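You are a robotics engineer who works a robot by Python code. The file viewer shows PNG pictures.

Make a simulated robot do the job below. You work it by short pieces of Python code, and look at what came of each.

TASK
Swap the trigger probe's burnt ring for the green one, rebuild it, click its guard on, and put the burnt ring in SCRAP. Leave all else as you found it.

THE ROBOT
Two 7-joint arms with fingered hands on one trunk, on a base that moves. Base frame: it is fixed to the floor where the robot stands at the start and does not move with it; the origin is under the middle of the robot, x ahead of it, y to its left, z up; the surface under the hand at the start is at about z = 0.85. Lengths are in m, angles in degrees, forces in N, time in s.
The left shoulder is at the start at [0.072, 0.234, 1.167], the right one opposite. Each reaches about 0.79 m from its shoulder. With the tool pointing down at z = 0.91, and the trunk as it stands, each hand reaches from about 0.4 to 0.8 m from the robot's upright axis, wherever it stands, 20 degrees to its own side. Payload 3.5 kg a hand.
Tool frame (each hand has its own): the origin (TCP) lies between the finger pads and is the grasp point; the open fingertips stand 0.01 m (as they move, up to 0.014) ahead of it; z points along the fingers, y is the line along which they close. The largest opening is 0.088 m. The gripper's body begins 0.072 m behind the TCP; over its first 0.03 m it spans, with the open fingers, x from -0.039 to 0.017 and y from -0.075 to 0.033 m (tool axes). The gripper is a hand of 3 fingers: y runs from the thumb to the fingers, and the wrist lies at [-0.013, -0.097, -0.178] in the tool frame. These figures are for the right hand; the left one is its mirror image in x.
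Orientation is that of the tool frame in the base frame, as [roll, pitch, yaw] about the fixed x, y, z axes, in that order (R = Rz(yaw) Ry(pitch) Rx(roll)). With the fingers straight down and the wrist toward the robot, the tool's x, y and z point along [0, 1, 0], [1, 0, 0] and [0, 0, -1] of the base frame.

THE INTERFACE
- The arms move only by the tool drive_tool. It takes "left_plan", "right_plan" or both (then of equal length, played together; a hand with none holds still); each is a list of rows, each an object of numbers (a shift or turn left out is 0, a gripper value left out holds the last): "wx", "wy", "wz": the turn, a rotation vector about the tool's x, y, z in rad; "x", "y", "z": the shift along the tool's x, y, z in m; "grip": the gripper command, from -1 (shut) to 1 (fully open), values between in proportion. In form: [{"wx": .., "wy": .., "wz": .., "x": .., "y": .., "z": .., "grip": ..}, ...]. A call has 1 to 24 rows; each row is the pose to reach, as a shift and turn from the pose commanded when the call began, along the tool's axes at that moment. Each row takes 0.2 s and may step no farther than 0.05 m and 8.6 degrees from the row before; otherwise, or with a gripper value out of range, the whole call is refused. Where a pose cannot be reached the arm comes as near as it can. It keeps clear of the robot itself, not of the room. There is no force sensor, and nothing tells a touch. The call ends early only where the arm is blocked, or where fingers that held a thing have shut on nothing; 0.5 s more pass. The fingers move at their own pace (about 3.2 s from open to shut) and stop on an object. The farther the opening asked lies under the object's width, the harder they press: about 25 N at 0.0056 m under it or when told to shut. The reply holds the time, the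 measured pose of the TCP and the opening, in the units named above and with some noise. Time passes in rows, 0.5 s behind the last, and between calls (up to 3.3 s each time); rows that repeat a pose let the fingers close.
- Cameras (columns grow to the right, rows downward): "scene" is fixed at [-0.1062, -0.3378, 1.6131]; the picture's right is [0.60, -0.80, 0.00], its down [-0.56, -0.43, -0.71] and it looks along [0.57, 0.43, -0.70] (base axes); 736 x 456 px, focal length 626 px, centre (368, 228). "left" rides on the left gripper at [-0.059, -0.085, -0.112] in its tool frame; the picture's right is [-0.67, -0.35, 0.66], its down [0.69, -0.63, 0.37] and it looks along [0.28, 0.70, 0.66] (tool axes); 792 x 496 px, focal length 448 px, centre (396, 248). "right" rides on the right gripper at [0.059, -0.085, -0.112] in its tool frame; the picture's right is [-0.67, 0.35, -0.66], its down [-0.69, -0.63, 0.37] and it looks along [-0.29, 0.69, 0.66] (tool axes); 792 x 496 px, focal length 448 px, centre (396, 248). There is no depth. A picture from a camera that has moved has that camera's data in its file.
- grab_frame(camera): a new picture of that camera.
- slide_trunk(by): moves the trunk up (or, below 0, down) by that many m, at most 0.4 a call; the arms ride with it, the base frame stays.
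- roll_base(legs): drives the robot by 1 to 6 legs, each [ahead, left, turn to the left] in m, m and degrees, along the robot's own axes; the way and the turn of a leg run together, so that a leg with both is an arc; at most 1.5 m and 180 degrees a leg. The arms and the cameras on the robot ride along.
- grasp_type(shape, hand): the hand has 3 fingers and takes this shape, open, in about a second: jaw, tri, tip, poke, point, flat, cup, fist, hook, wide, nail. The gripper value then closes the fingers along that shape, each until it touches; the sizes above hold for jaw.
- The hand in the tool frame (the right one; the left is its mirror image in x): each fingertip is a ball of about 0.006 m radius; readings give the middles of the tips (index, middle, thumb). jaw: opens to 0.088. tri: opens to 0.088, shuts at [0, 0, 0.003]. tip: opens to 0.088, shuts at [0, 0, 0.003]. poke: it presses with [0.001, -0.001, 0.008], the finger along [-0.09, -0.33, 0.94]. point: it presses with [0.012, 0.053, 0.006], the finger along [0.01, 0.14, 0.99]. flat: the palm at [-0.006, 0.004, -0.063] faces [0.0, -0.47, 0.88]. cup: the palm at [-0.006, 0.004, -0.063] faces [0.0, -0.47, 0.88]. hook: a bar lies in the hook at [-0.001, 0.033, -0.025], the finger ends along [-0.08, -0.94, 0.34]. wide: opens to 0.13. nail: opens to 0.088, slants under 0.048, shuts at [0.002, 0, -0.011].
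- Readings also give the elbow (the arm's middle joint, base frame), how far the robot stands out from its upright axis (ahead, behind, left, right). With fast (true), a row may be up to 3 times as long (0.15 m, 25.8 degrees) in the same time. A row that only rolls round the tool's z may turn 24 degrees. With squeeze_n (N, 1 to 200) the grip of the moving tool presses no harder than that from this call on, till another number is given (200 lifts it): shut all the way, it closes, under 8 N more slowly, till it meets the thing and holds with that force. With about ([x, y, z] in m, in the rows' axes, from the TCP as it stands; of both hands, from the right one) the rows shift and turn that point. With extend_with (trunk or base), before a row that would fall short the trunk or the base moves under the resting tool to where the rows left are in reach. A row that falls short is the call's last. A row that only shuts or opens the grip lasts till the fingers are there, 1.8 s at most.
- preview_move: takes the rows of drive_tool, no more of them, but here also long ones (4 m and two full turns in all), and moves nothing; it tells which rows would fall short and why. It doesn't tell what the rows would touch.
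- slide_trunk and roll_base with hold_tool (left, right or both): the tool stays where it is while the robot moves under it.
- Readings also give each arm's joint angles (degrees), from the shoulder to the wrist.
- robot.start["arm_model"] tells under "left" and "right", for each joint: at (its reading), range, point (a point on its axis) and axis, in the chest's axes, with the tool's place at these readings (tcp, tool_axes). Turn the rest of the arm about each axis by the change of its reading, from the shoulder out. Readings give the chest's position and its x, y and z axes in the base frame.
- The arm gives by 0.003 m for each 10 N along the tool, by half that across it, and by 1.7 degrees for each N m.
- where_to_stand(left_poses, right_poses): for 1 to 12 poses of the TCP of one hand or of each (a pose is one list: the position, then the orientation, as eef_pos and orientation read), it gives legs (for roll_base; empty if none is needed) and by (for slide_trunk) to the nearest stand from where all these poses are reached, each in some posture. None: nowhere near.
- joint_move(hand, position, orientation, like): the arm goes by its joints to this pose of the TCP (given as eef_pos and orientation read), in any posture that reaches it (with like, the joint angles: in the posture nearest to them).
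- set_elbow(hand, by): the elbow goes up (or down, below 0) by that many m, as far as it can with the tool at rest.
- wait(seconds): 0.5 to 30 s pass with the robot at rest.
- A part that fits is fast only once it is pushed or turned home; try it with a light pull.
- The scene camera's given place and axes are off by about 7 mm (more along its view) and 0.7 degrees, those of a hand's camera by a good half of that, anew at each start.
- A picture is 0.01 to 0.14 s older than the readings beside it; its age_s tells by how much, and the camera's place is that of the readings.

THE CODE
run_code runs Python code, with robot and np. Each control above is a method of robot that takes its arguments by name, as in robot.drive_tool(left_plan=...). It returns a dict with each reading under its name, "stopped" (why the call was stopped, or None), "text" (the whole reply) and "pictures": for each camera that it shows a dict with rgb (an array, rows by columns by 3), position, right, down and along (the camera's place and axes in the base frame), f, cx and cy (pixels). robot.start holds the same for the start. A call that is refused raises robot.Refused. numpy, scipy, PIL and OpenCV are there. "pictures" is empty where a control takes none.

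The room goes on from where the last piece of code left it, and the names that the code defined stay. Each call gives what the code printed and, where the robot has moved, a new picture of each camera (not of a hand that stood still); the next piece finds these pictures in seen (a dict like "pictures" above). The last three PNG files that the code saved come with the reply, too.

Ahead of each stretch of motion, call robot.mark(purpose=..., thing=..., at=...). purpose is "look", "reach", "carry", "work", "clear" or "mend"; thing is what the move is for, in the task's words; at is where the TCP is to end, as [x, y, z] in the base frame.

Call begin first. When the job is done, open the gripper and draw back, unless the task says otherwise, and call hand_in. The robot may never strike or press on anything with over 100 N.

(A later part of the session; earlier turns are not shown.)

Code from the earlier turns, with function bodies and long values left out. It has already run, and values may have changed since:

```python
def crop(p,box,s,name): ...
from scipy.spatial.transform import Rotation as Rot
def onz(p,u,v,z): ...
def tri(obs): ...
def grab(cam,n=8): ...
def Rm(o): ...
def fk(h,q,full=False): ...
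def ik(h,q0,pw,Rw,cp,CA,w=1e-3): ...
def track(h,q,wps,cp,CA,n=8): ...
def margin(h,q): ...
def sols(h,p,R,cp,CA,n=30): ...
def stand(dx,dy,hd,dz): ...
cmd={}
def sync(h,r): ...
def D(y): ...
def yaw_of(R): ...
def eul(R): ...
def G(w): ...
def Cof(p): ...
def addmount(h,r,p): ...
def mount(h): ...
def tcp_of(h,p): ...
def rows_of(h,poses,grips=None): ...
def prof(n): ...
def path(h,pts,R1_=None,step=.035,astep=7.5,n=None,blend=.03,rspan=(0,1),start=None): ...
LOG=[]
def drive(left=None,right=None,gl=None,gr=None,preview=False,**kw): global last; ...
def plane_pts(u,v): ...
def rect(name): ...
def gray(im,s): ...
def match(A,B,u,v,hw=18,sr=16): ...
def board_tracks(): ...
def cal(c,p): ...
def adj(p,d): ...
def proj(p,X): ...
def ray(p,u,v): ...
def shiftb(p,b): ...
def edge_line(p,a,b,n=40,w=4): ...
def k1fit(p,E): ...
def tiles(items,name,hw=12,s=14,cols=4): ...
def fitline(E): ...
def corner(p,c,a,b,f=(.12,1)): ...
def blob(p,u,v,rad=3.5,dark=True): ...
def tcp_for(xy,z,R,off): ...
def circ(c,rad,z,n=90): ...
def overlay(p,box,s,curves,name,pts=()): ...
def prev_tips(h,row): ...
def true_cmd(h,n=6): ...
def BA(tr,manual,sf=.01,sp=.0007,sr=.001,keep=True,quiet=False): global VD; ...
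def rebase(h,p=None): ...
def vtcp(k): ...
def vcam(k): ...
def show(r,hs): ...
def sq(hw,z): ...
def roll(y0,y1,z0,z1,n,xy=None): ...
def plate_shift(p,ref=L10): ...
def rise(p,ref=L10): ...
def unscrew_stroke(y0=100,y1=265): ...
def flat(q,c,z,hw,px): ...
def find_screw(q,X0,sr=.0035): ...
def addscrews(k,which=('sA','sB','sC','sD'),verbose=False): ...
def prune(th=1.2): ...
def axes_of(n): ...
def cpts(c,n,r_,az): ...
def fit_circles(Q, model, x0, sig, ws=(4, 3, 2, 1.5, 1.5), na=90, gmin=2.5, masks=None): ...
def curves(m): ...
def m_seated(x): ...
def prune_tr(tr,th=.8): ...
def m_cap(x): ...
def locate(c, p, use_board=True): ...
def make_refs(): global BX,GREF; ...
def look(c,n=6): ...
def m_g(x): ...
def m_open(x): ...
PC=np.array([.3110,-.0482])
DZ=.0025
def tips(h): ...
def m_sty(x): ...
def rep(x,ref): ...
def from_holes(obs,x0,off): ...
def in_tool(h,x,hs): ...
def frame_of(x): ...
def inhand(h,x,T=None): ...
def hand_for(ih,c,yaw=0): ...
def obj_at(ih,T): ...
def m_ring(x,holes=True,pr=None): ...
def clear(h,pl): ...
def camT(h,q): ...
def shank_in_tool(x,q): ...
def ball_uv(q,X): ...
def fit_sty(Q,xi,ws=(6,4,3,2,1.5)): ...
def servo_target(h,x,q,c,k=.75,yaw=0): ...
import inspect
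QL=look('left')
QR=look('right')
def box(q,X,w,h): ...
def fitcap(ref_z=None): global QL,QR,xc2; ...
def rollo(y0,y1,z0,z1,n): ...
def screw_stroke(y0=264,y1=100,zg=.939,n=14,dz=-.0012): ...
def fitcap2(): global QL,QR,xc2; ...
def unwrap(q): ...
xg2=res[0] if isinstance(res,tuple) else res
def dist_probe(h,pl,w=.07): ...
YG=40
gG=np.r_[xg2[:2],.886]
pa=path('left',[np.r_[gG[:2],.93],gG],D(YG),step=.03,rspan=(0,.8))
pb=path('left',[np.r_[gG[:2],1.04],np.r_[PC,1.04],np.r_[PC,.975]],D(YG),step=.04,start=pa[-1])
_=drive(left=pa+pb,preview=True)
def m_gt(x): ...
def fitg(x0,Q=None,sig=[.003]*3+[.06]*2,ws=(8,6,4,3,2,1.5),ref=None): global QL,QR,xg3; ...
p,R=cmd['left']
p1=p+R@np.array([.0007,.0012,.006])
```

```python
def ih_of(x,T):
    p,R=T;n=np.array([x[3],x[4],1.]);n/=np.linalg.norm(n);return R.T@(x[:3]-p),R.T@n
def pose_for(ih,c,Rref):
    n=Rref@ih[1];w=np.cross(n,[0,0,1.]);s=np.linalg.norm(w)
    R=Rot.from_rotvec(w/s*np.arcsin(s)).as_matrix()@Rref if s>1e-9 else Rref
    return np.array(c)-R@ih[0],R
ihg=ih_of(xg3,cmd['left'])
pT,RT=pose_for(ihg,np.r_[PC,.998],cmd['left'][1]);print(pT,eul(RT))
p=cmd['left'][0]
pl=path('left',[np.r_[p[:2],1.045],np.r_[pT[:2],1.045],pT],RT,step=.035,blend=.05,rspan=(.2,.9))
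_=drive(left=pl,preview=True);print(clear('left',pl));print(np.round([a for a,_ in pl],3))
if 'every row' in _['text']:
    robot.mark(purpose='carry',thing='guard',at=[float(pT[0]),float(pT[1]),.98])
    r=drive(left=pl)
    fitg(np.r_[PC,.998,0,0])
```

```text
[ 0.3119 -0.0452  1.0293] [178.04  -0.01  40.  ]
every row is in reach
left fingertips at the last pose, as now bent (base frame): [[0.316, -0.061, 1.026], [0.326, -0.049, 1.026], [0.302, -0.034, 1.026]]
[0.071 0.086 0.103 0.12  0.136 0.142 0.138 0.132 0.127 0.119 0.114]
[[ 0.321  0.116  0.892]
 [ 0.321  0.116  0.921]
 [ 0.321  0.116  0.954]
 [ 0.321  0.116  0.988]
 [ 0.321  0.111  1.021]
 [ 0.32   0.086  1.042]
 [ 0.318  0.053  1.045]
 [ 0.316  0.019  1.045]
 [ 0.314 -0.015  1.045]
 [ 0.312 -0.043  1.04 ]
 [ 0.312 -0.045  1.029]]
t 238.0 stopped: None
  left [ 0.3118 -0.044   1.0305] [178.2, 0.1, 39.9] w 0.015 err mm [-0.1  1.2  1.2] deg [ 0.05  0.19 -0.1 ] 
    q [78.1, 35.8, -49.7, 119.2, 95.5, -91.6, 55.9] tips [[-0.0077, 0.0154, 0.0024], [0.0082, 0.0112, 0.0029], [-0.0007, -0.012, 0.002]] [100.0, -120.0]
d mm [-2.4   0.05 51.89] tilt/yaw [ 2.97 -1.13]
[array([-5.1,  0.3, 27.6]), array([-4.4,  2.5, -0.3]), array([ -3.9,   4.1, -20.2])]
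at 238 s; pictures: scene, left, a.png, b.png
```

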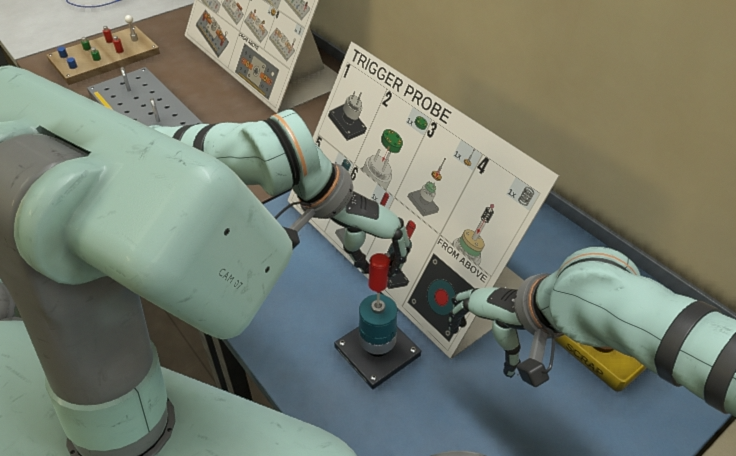

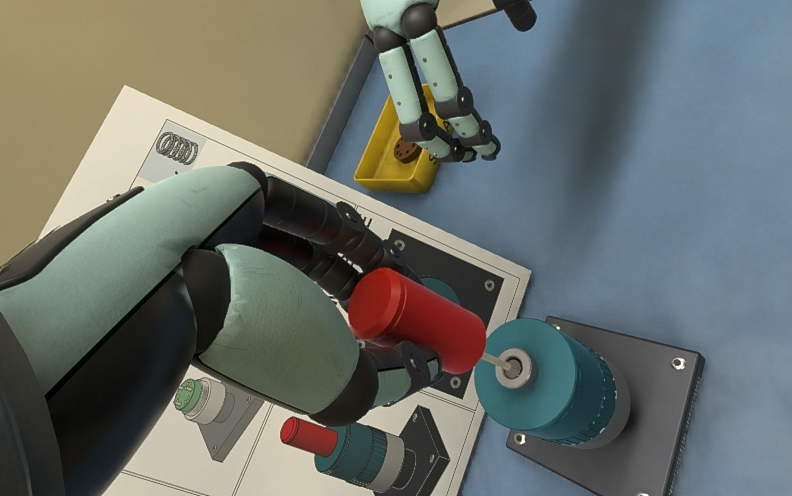

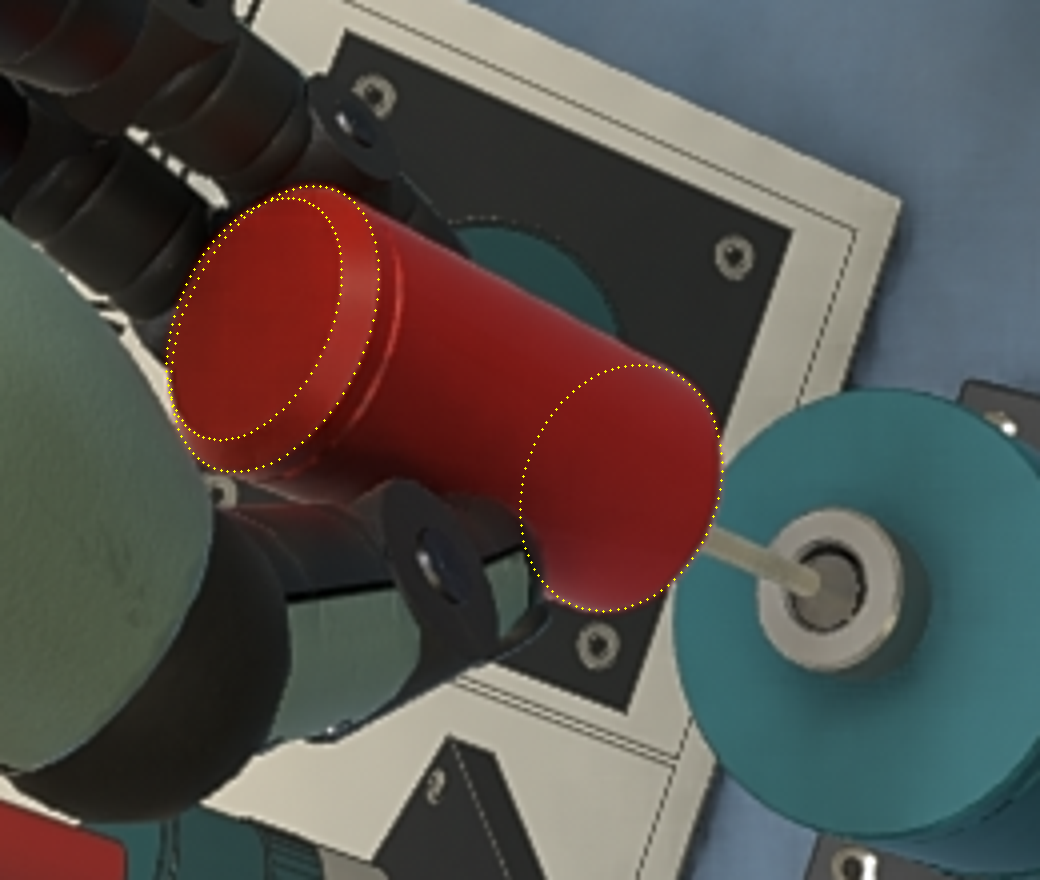

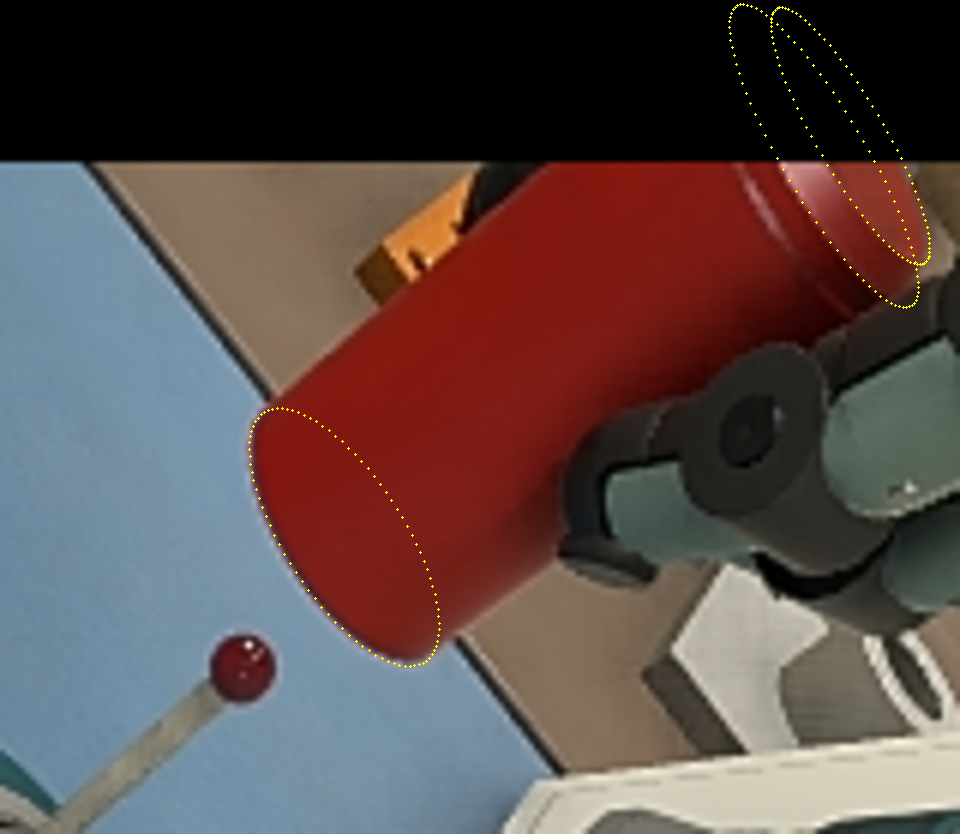

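```python
fitg(xg3,ws=(4,3,2,1.5))
ihg=ih_of(xg3,cmd['left'])
pT,RT=pose_for(ihg,np.r_[PC,.9595],cmd['left'][1]);print(pT,eul(RT))
p=cmd['left'][0]
pl=path('left',[np.r_[pT[:2],p[2]-.012],pT],RT,step=.012,blend=.01,rspan=(0,.5))
r=drive(left=pl)
fitg(np.r_[PC,.9595,0,0])
```

```text
d mm [-2.38  0.07 51.9 ] tilt/yaw [ 2.99 -1.16]
[array([-5. ,  0.3, 27.6]), array([-4.3,  2.5, -0.3]), array([ -3.8,   4.1, -20.2])]
[ 0.3128 -0.0447  0.9885] [175.23  -1.55  40.04]
t 239.4 stopped: None
  left [ 0.3125 -0.0438  0.9885] [175.2, -1.4, 39.9] w 0.015 err mm [-0.3  0.9  0. ] deg [-0.12  0.09 -0.14] 
    q [70.3, 35.1, -51.5, 121.8, 84.2, -87.5, 52.7] tips [[-0.0077, 0.0154, 0.0024], [0.0082, 0.0112, 0.0029], [-0.0002, -0.0134, 0.002]] [120.0, -80.0]
d mm [-0.57 -0.54  9.62] tilt/yaw [-0.09  0.17]
[array([-5.4,  0.1, 27.9]), array([-4.7,  2.4, -0. ]), array([ -4.2,   4. , -20. ])]
at 239 s; pictures: scene, left, a.png, b.png
```

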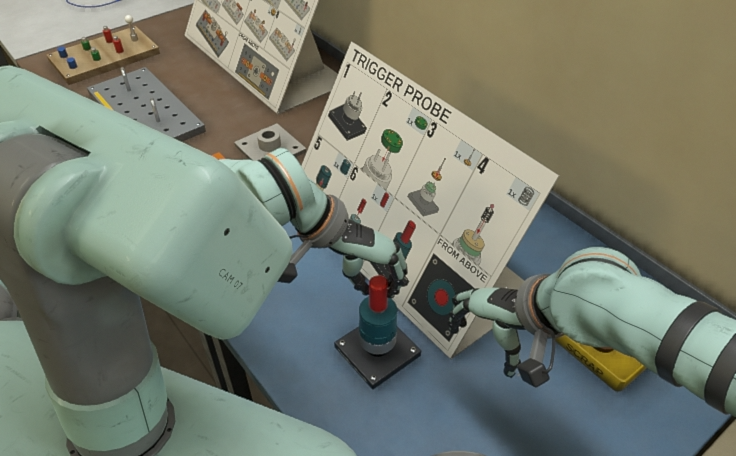

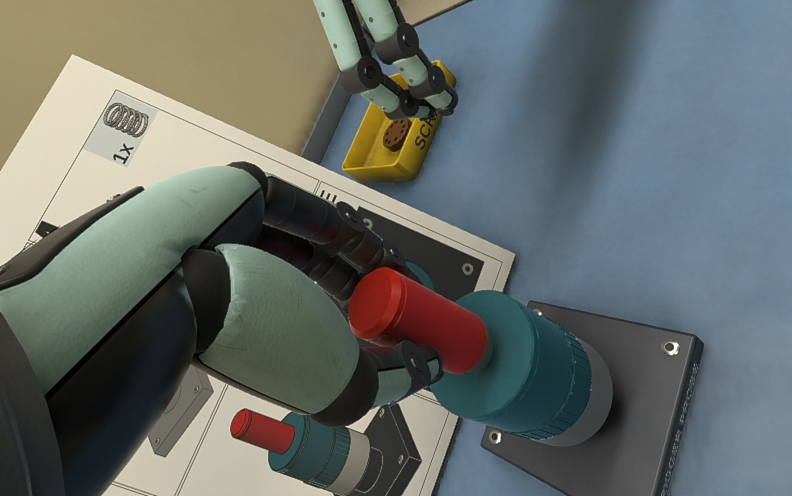

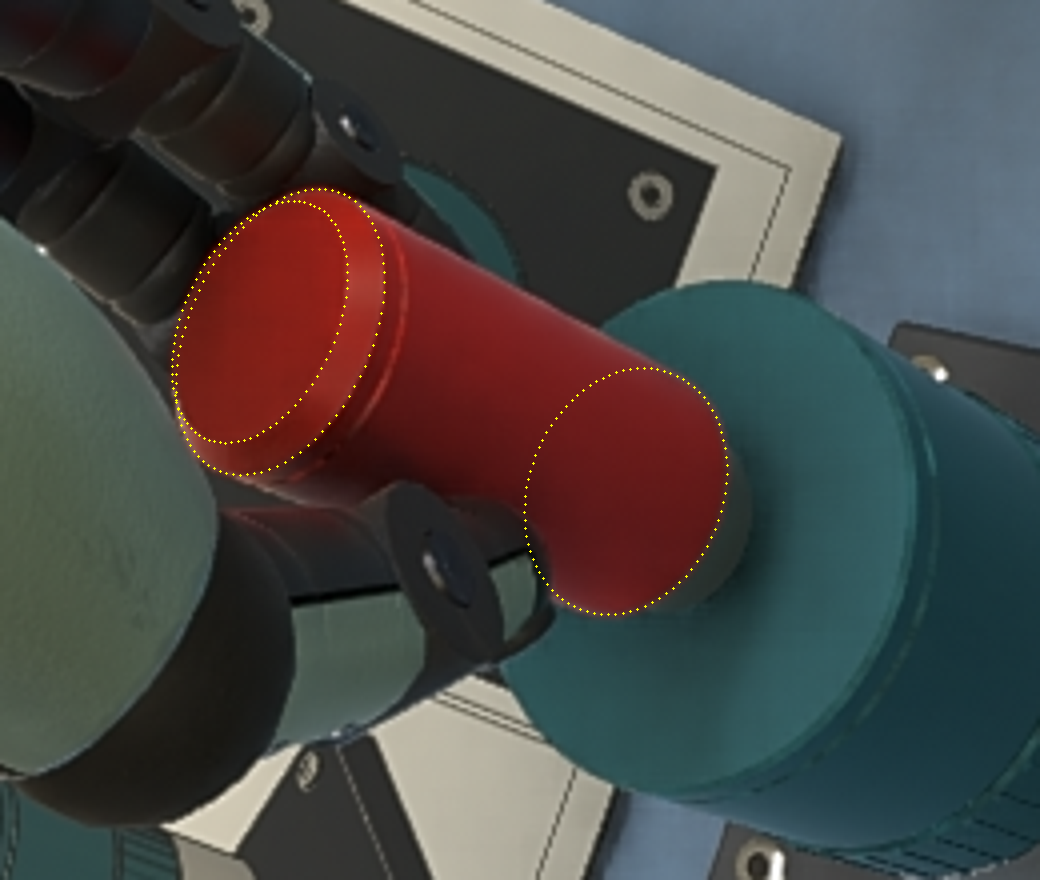

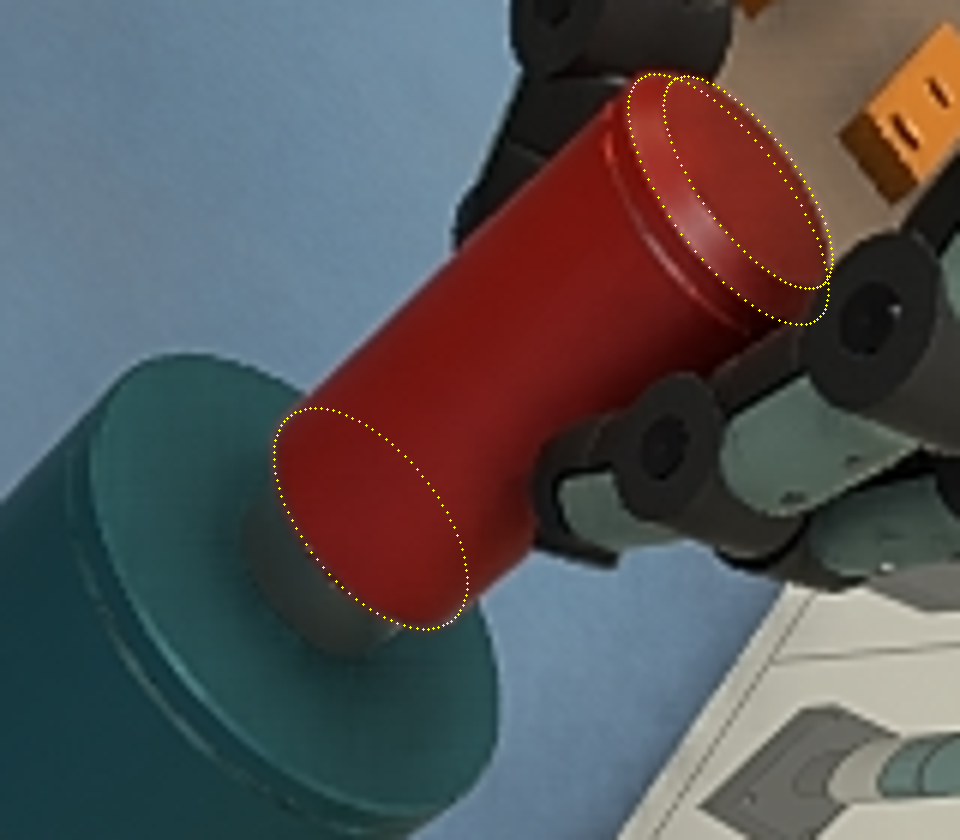

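```python
p,R=cmd['left']
robot.mark(purpose='work',thing='guard (click it on)',at=[float(p[0]),float(p[1]),float(p[2]-.0096)])
pl=[(p+[.00045,.00025,-.0015],R),(p+[.00045,.00025,-.0045],R),(p+[.00045,.00025,-.008],R),(p+[.00045,.00025,-.011],R),(p+[.00045,.00025,-.013],R)]
r=drive(left=pl)
fitg(np.r_[PC,.951,0,0])
```

```text
t 240.9 stopped: None
  left [ 0.3182 -0.0404  0.9769] [175.0, -1.6, 40.3] w 0.005 err mm [5.  4.1 1.4] deg [-0.14 -0.19  0.26] 
    q [68.8, 34.8, -52.0, 121.3, 82.0, -86.5, 51.6] tips [[-0.0063, 0.0075, 0.0023], [0.0084, -0.0034, -0.0018], [-0.0011, 0.006, -0.0036]] [120.0, -70.0]
d mm [-7.26 -1.31  7.89] tilt/yaw [1.68 0.23]
[array([-17.4,  -3.9,  17.3]), array([-15.9,  -1. , -10.6]), array([-14.9,   1. , -30.4])]
at 241 s; pictures: scene, left, a.png, b.png
```

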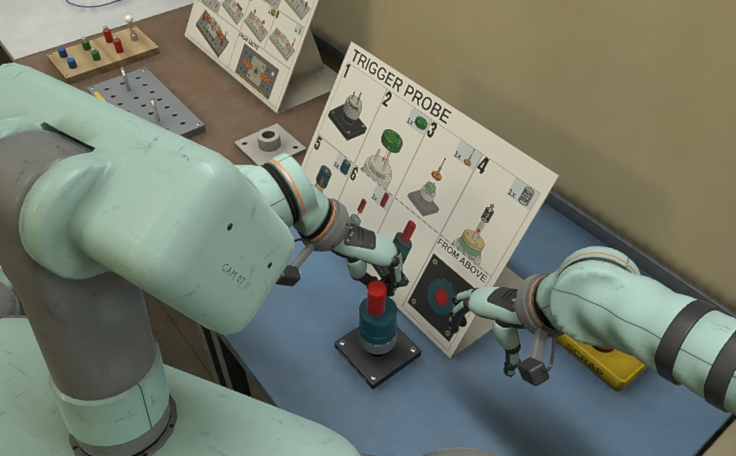

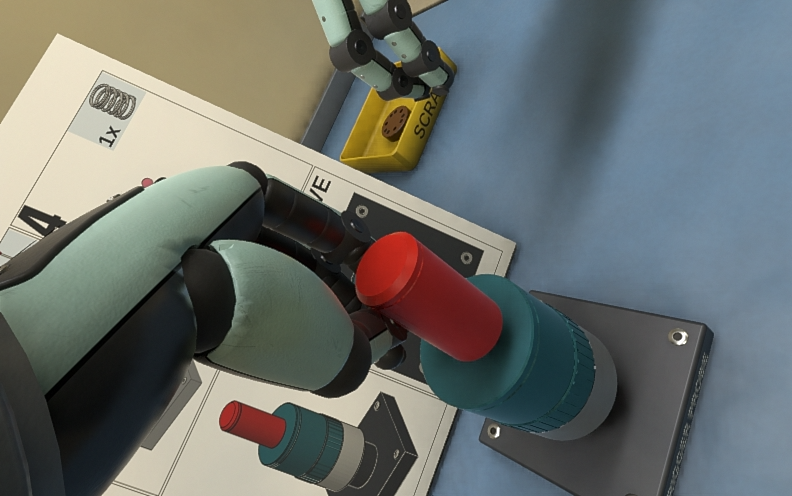

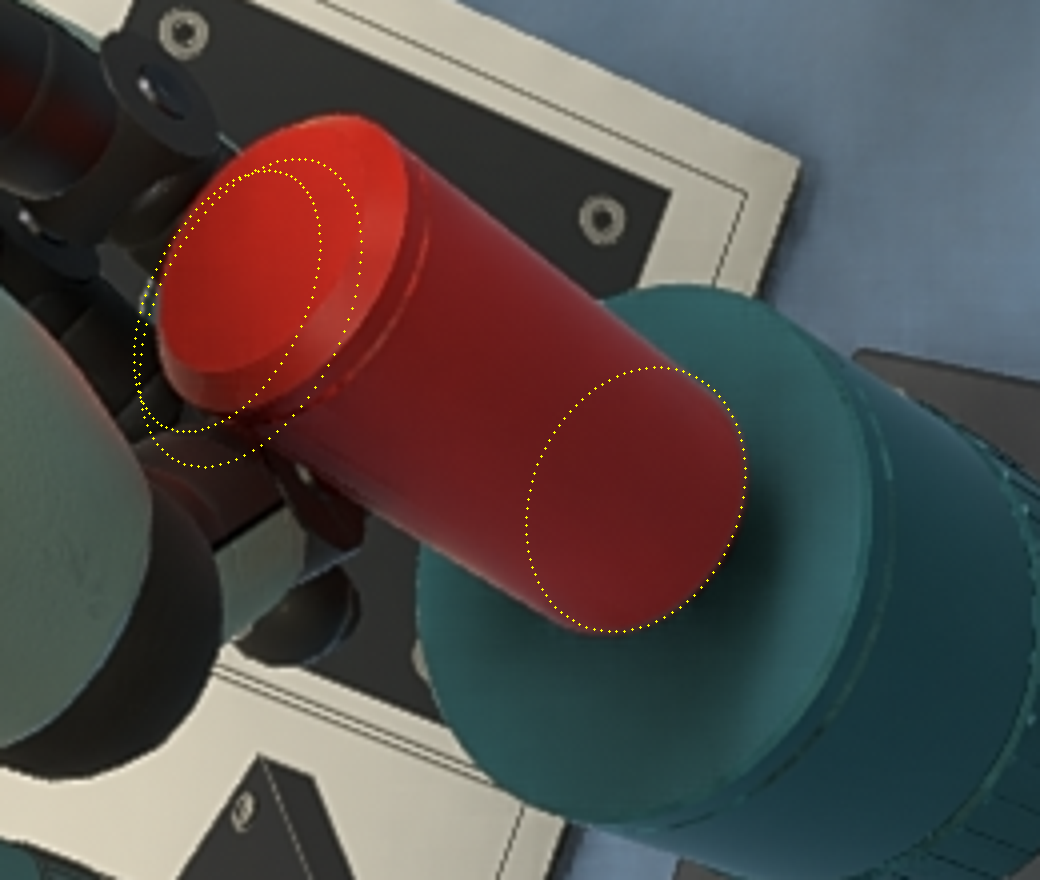

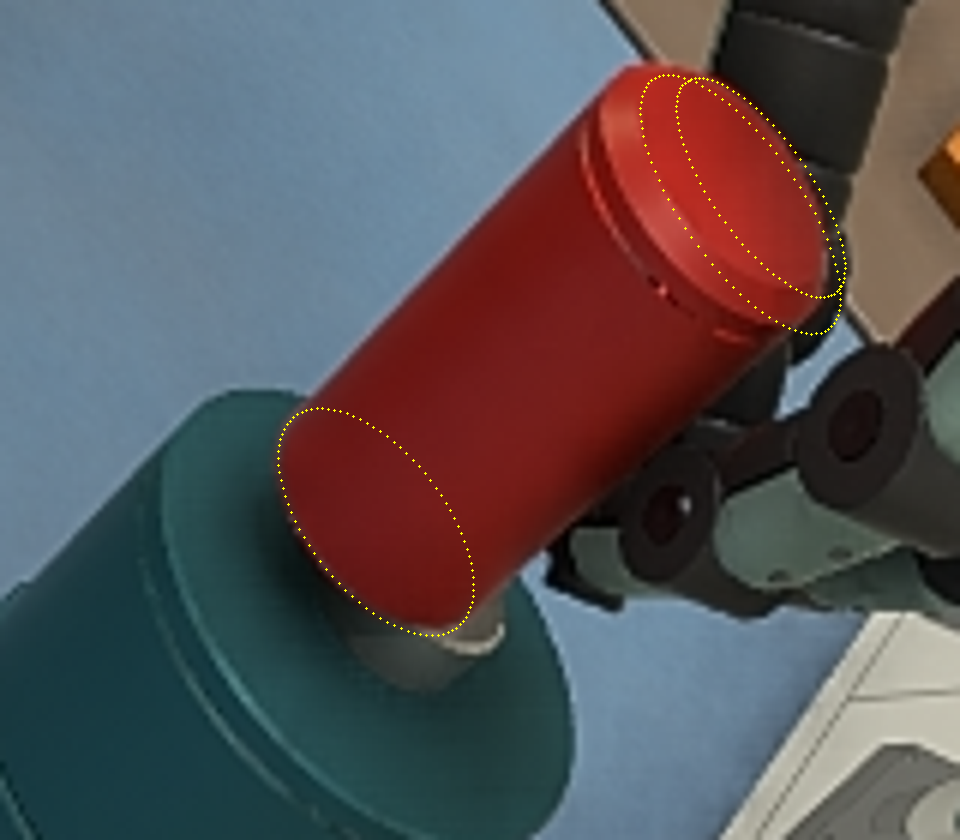

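```python
QL=look('left');QR=look('right');QS=look('scene')
print(QL['tcp'],camT('left',QL),cmd['left'])
# start values from hand-picked top centres
bL=box(QL,xg3[:3]+[0,0,.015],130,110);bR=box(QR,xg3[:3]+[0,0,.015],80,70)
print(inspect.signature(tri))
best=[]
for tx in (-.02,-.06,-.1):
  for ty in (0,-.05,-.1):
    res=fit_circles([QL,QR],m_gt,np.r_[PC+[-.005,-.001],.956,tx,ty],[.003]*3+[.1]*2,ws=(8,6,4,3,2,1.5))
    x=res[0] if isinstance(res,tuple) else res
    rep(x,np.r_[PC,.9485]);best.append(x)
xg3=np.median(best,0);fitg(xg3,ws=(3,2,1.5))
crop(QS,(320,220,460,380),6,'c.png')
print(robot.grab_frame(camera='left')['text'])
```

```text
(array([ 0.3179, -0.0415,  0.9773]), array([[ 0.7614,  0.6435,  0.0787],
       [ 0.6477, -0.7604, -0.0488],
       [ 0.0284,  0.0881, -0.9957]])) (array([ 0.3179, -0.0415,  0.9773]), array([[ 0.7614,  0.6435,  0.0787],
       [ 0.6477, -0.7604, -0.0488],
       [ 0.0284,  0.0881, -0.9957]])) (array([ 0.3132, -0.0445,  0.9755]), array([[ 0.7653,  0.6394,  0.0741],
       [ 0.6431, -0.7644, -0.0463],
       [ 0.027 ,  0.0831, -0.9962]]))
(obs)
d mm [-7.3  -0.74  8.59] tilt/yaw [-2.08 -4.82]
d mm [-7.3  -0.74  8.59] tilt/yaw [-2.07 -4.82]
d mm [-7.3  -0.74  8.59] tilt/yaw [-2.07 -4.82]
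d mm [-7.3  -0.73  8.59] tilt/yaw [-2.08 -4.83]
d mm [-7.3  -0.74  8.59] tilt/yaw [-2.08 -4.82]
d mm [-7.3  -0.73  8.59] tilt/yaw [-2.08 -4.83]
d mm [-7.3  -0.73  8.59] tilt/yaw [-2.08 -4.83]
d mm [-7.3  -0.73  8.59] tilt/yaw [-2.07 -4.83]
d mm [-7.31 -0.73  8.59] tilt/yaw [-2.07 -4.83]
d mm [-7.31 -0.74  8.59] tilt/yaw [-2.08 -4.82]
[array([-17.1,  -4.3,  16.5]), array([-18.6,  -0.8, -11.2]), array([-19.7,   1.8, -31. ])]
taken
at 241 s; pictures: a.png, b.png, c.png
```

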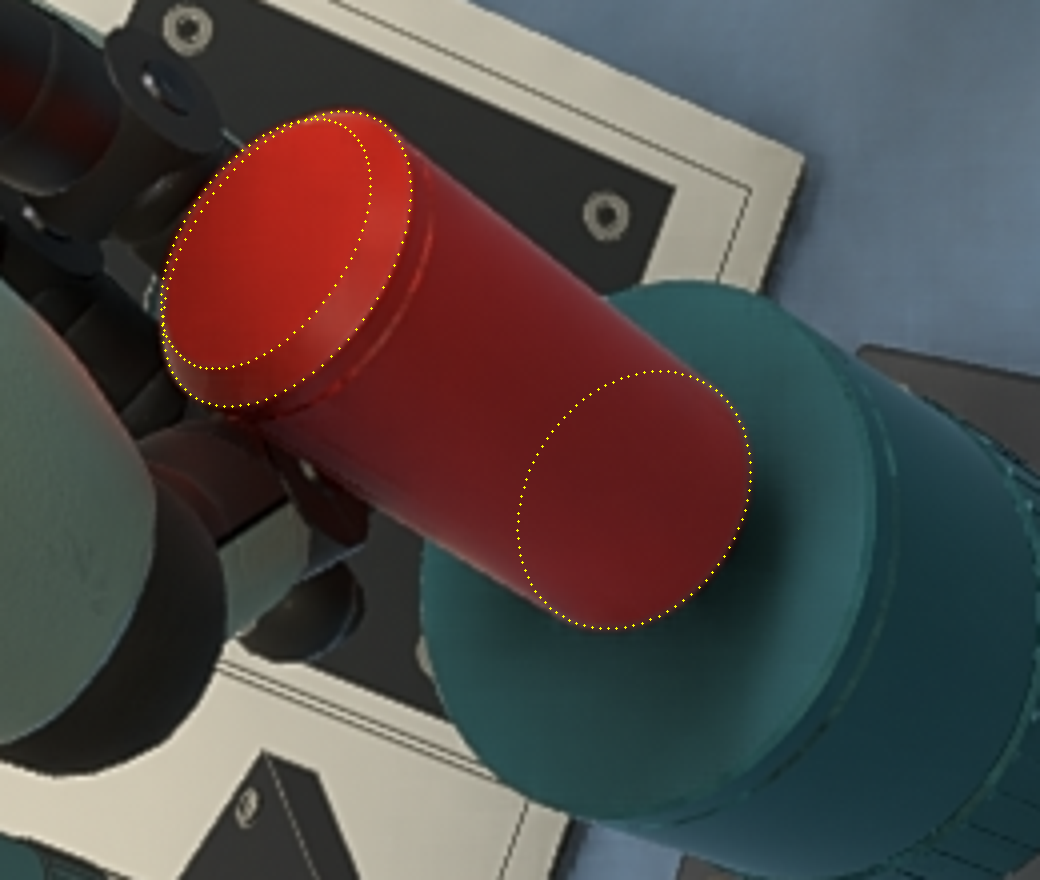

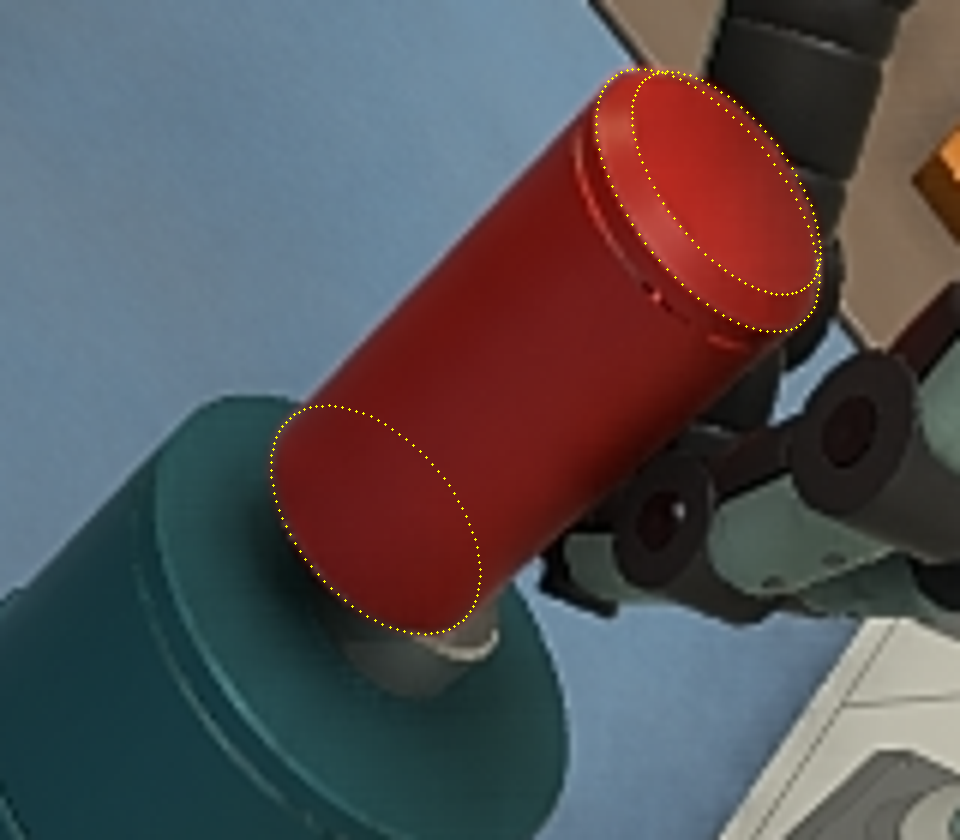

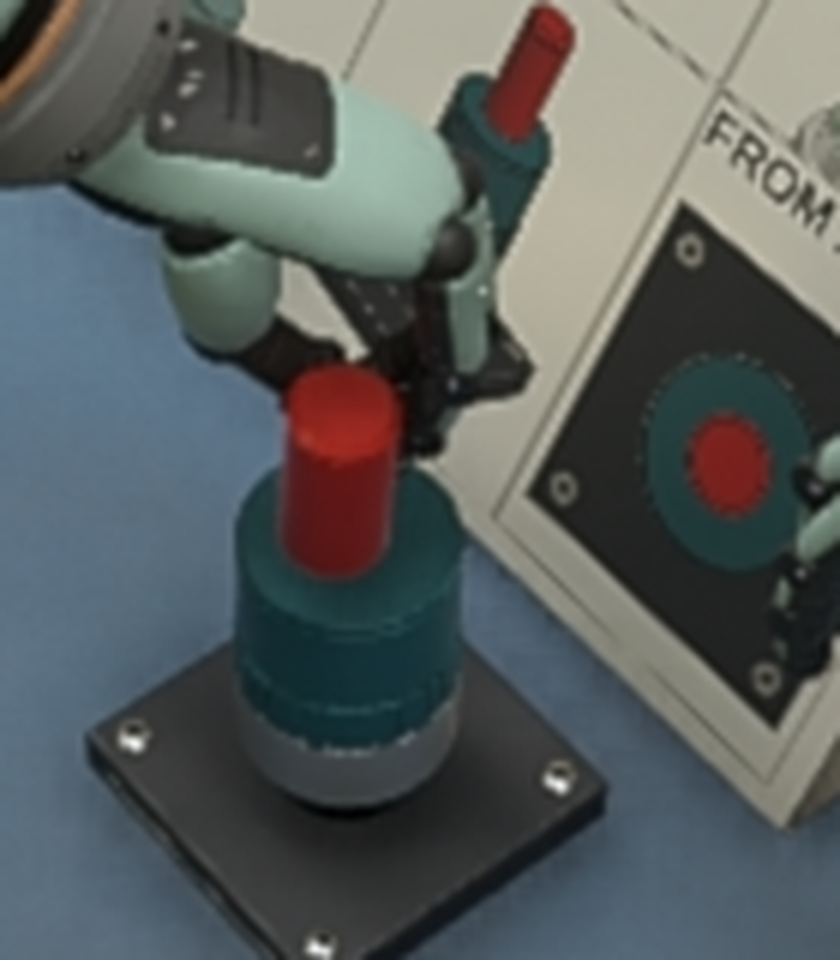

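```python
p,R=cmd['left']
p1=p+R@np.array([.013,-.001,0])+[0,0,.003]
robot.mark(purpose='mend',thing='guard',at=list(map(float,p1)))
r=drive(left=[(p+(p1-p)*.55,R),(p1,R),(p1,R)],gl=[-1,G(.01),G(.048)])
fitg(np.r_[xg3[:3],0,0],sig=[.003]*3+[.1]*2);fitg(xg3,sig=[.003]*3+[.1]*2)
```

```text
t 242.5 stopped: None
  left [ 0.3223 -0.034   0.9792] [175.1, -1.5, 40.0] w 0.0471 err mm [-0.2  1.3  0.5] deg [-0.13 -0.05 -0.04] 
    q [68.5, 35.7, -51.3, 119.9, 83.3, -85.4, 48.8] tips [[-0.0069, 0.0301, 0.003], [0.0075, 0.0306, 0.0029], [0.0001, -0.0311, 0.0027]] [120.0, -80.0]
d mm [-6.52 -0.09  8.  ] tilt/yaw [-0.7  -0.01]
[array([-23.4,  -2.2,  19.5]), array([-22.9,  -0. ,  -8.4]), array([-22.6,   1.5, -28.4])]
d mm [-6.51 -0.08  8.01] tilt/yaw [-0.72 -0.02]
[array([-23.3,  -2.2,  19.5]), array([-22.9,  -0. ,  -8.4]), array([-22.6,   1.5, -28.4])]
at 243 s; pictures: scene, left, a.png, b.png
```

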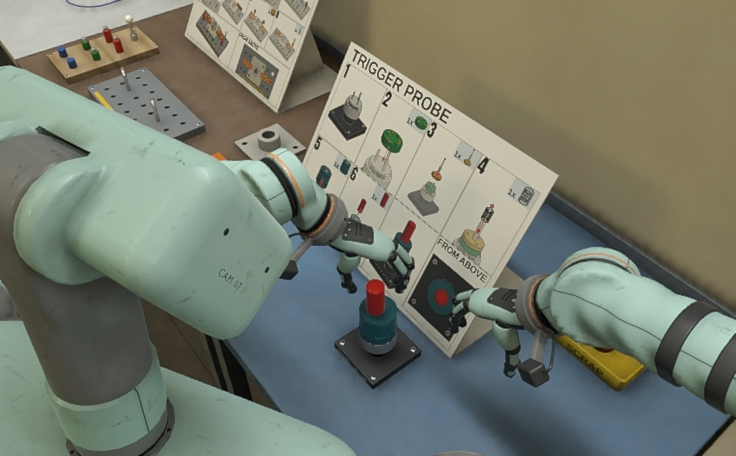

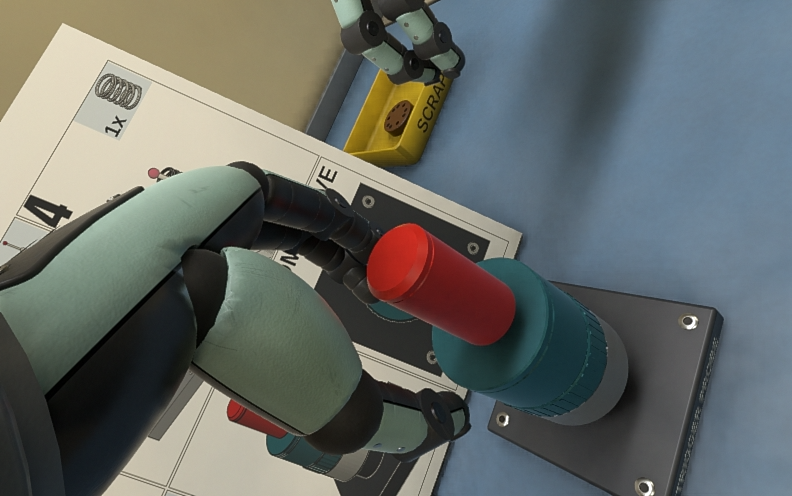

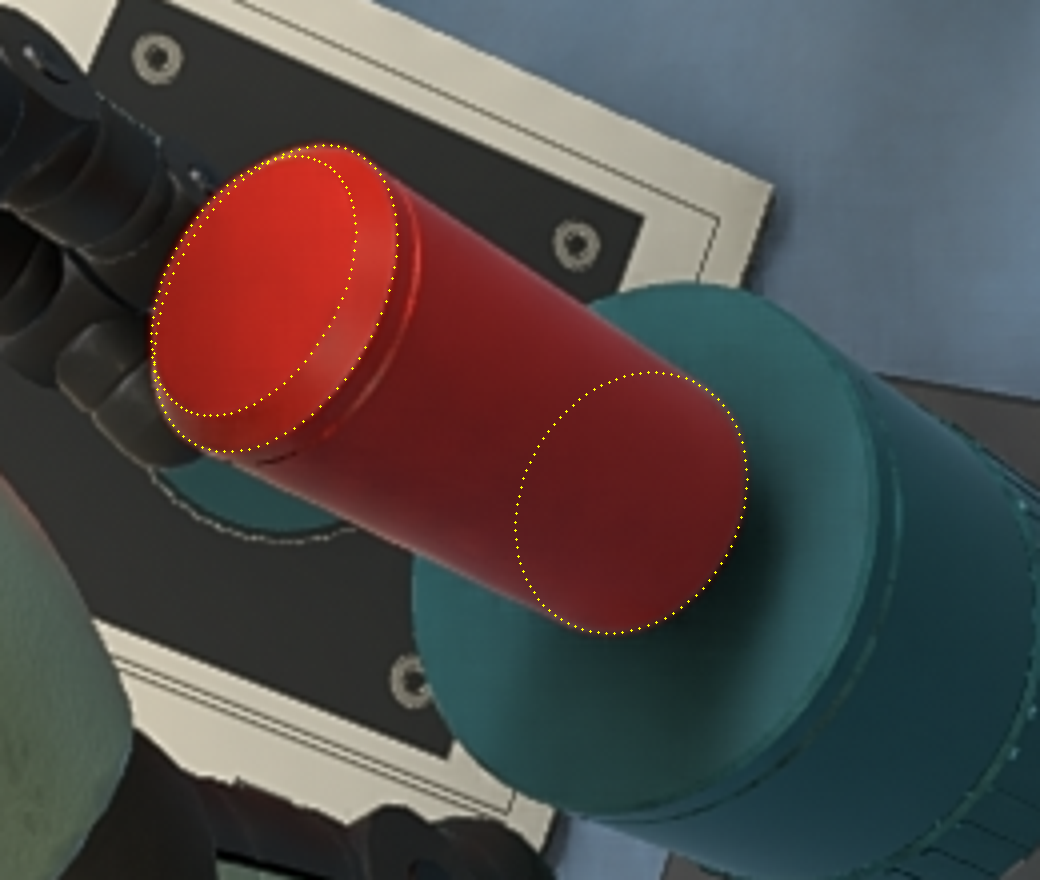

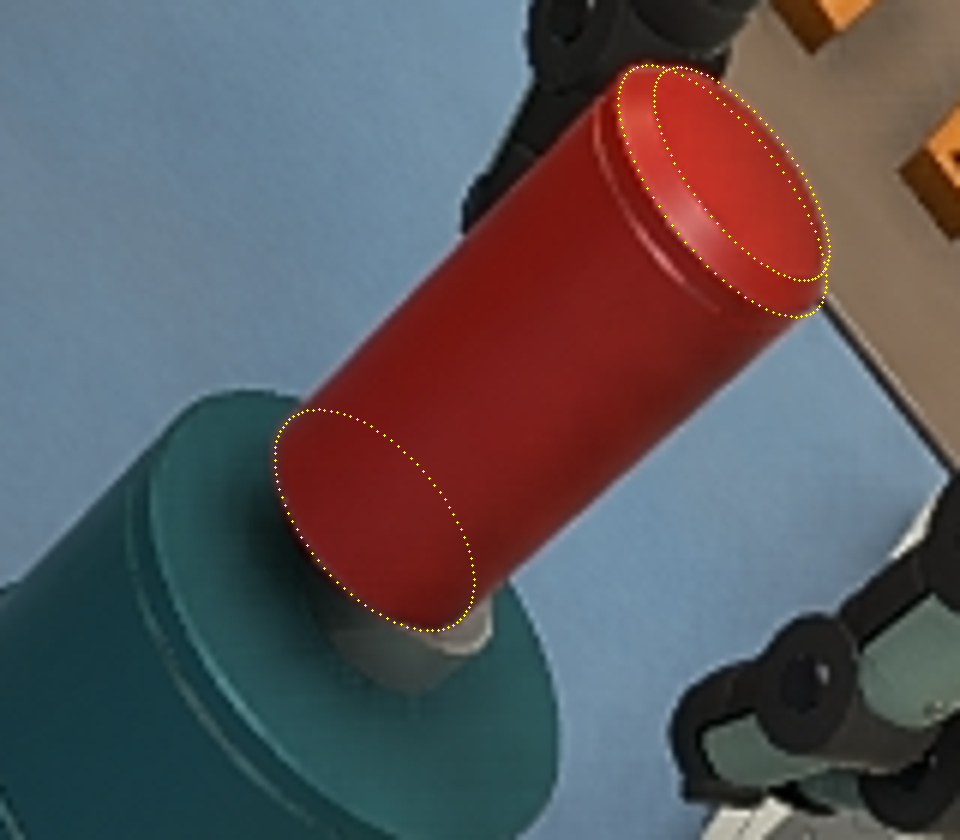

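```python
cg=xg3[:3]+.028*np.array([xg3[3],xg3[4],1])
R1=D(40);p1=tcp_for(cg[:2],xg3[2]+DZ+.031,R1,(-.0003,-.001))-[-.0002,.001,0]
robot.mark(purpose='mend',thing='guard',at=list(map(float,p1)))
pl=path('left',[p1],R1,n=4)
r=drive(left=pl,gl=[G(.048),G(.044),G(.038),G(.034)])
fitg(xg3,ws=(4,3,2,1.5))
def in_cam(h,q,x,hs):
    p,R=camT(h,q);n=np.array([x[3],x[4],1]);n/=np.linalg.norm(n)
    return [np.round(R.T@(x[:3]+n*a-p)*1e3,1) for a in hs]
print(in_cam('left',QL,xg3,[0,.028]),QL['tcp'][0])
```

```text
t 243.8 stopped: None
  left [ 0.3037 -0.0489  0.9908] [-179.8, 0.0, 40.1] w 0.0331 err mm [-1.5  1.   0.8] deg [0.15 0.13 0.1 ] 
    q [74.0, 33.7, -53.2, 119.8, 90.2, -91.5, 56.2] tips [[-0.0069, 0.0225, 0.0034], [0.0062, 0.0214, 0.0027], [0.0003, -0.0195, 0.0024]] [100.0, -80.0]
d mm [-6.57 -0.2   8.11] tilt/yaw [ 0.18 -0.52]
[array([ 0.9,  0.2, 31.7]), array([0.8, 0.3, 3.7]), array([  0.7,   0.5, -16.3])]
[array([ 0.5, -0.2, 33.4]), array([0.4, 0. , 5.4])] [ 0.3042 -0.0489  0.99  ]
at 244 s; pictures: scene, left, a.png, b.png
```

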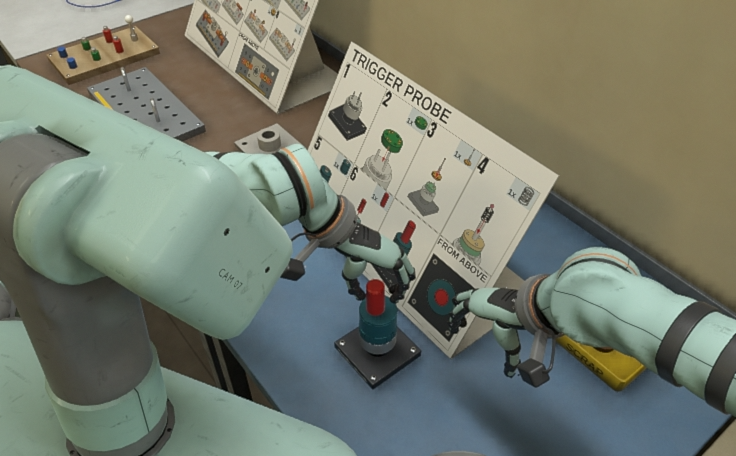

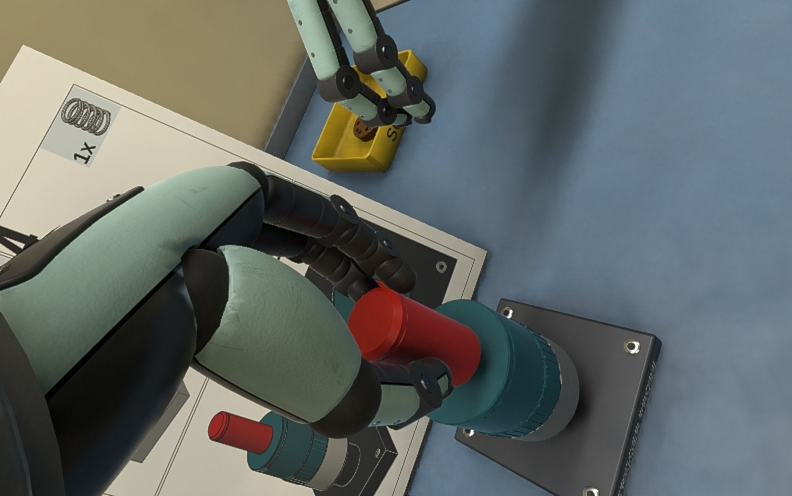

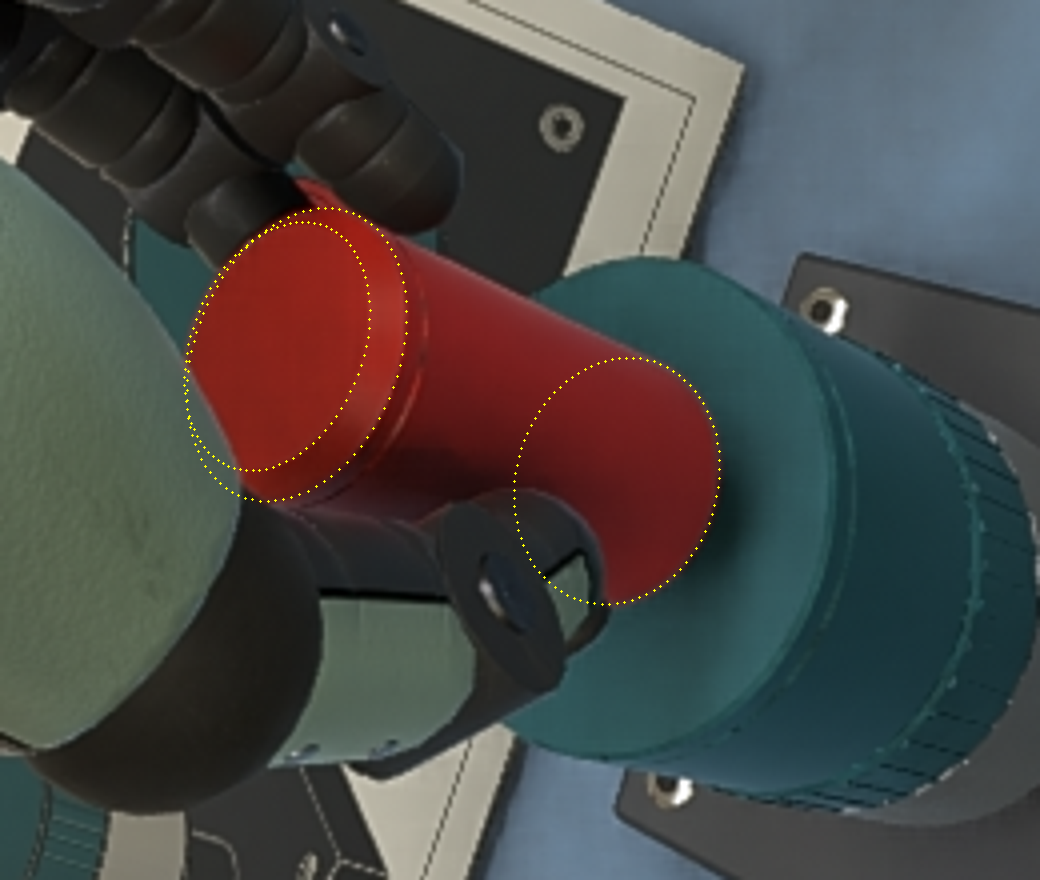

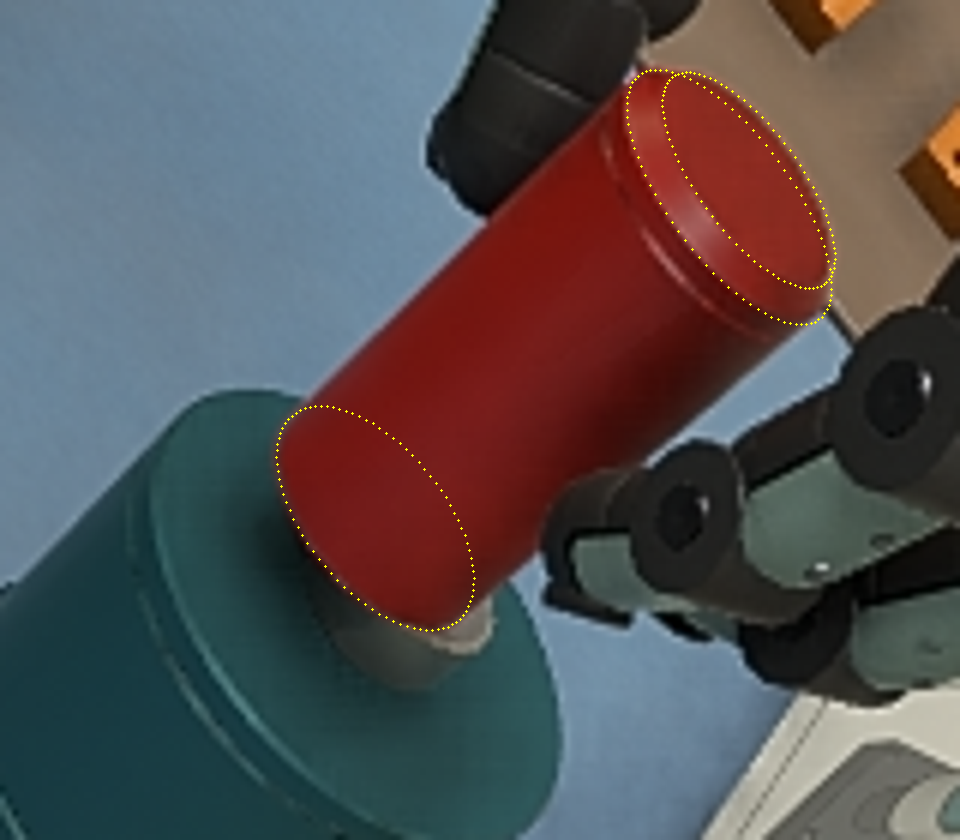

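```python
p,R=cmd['left']
r=drive(left=[(p,R)],gl=[-1],squeeze_n=6)
fitg(xg3,ws=(6,4,3,2,1.5));print(in_cam('left',QL,xg3,[0,.028]))
```

```text
t 245.1 stopped: None
  left [ 0.3037 -0.0488  0.9908] [-179.8, 0.0, 40.1] w 0.0191 err mm [-1.5  1.1  0.8] deg [0.15 0.13 0.1 ] 
    q [74.0, 33.8, -53.1, 119.8, 90.2, -91.4, 56.2] tips [[-0.0077, 0.0161, 0.0019], [0.0067, 0.016, 0.0033], [-0.0001, -0.0151, 0.0017]] [100.0, -80.0]
d mm [-5.16 -0.96  8.71] tilt/yaw [-0.42 -2.6 ]
[array([ 1.4,  1.8, 31.1]), array([0.4, 2.5, 3.1]), array([ -0.3,   3. , -16.9])]
[array([ 1. ,  1.4, 32.7]), array([0.1, 2.2, 4.8])]
at 245 s; pictures: scene, left, a.png, b.png
```

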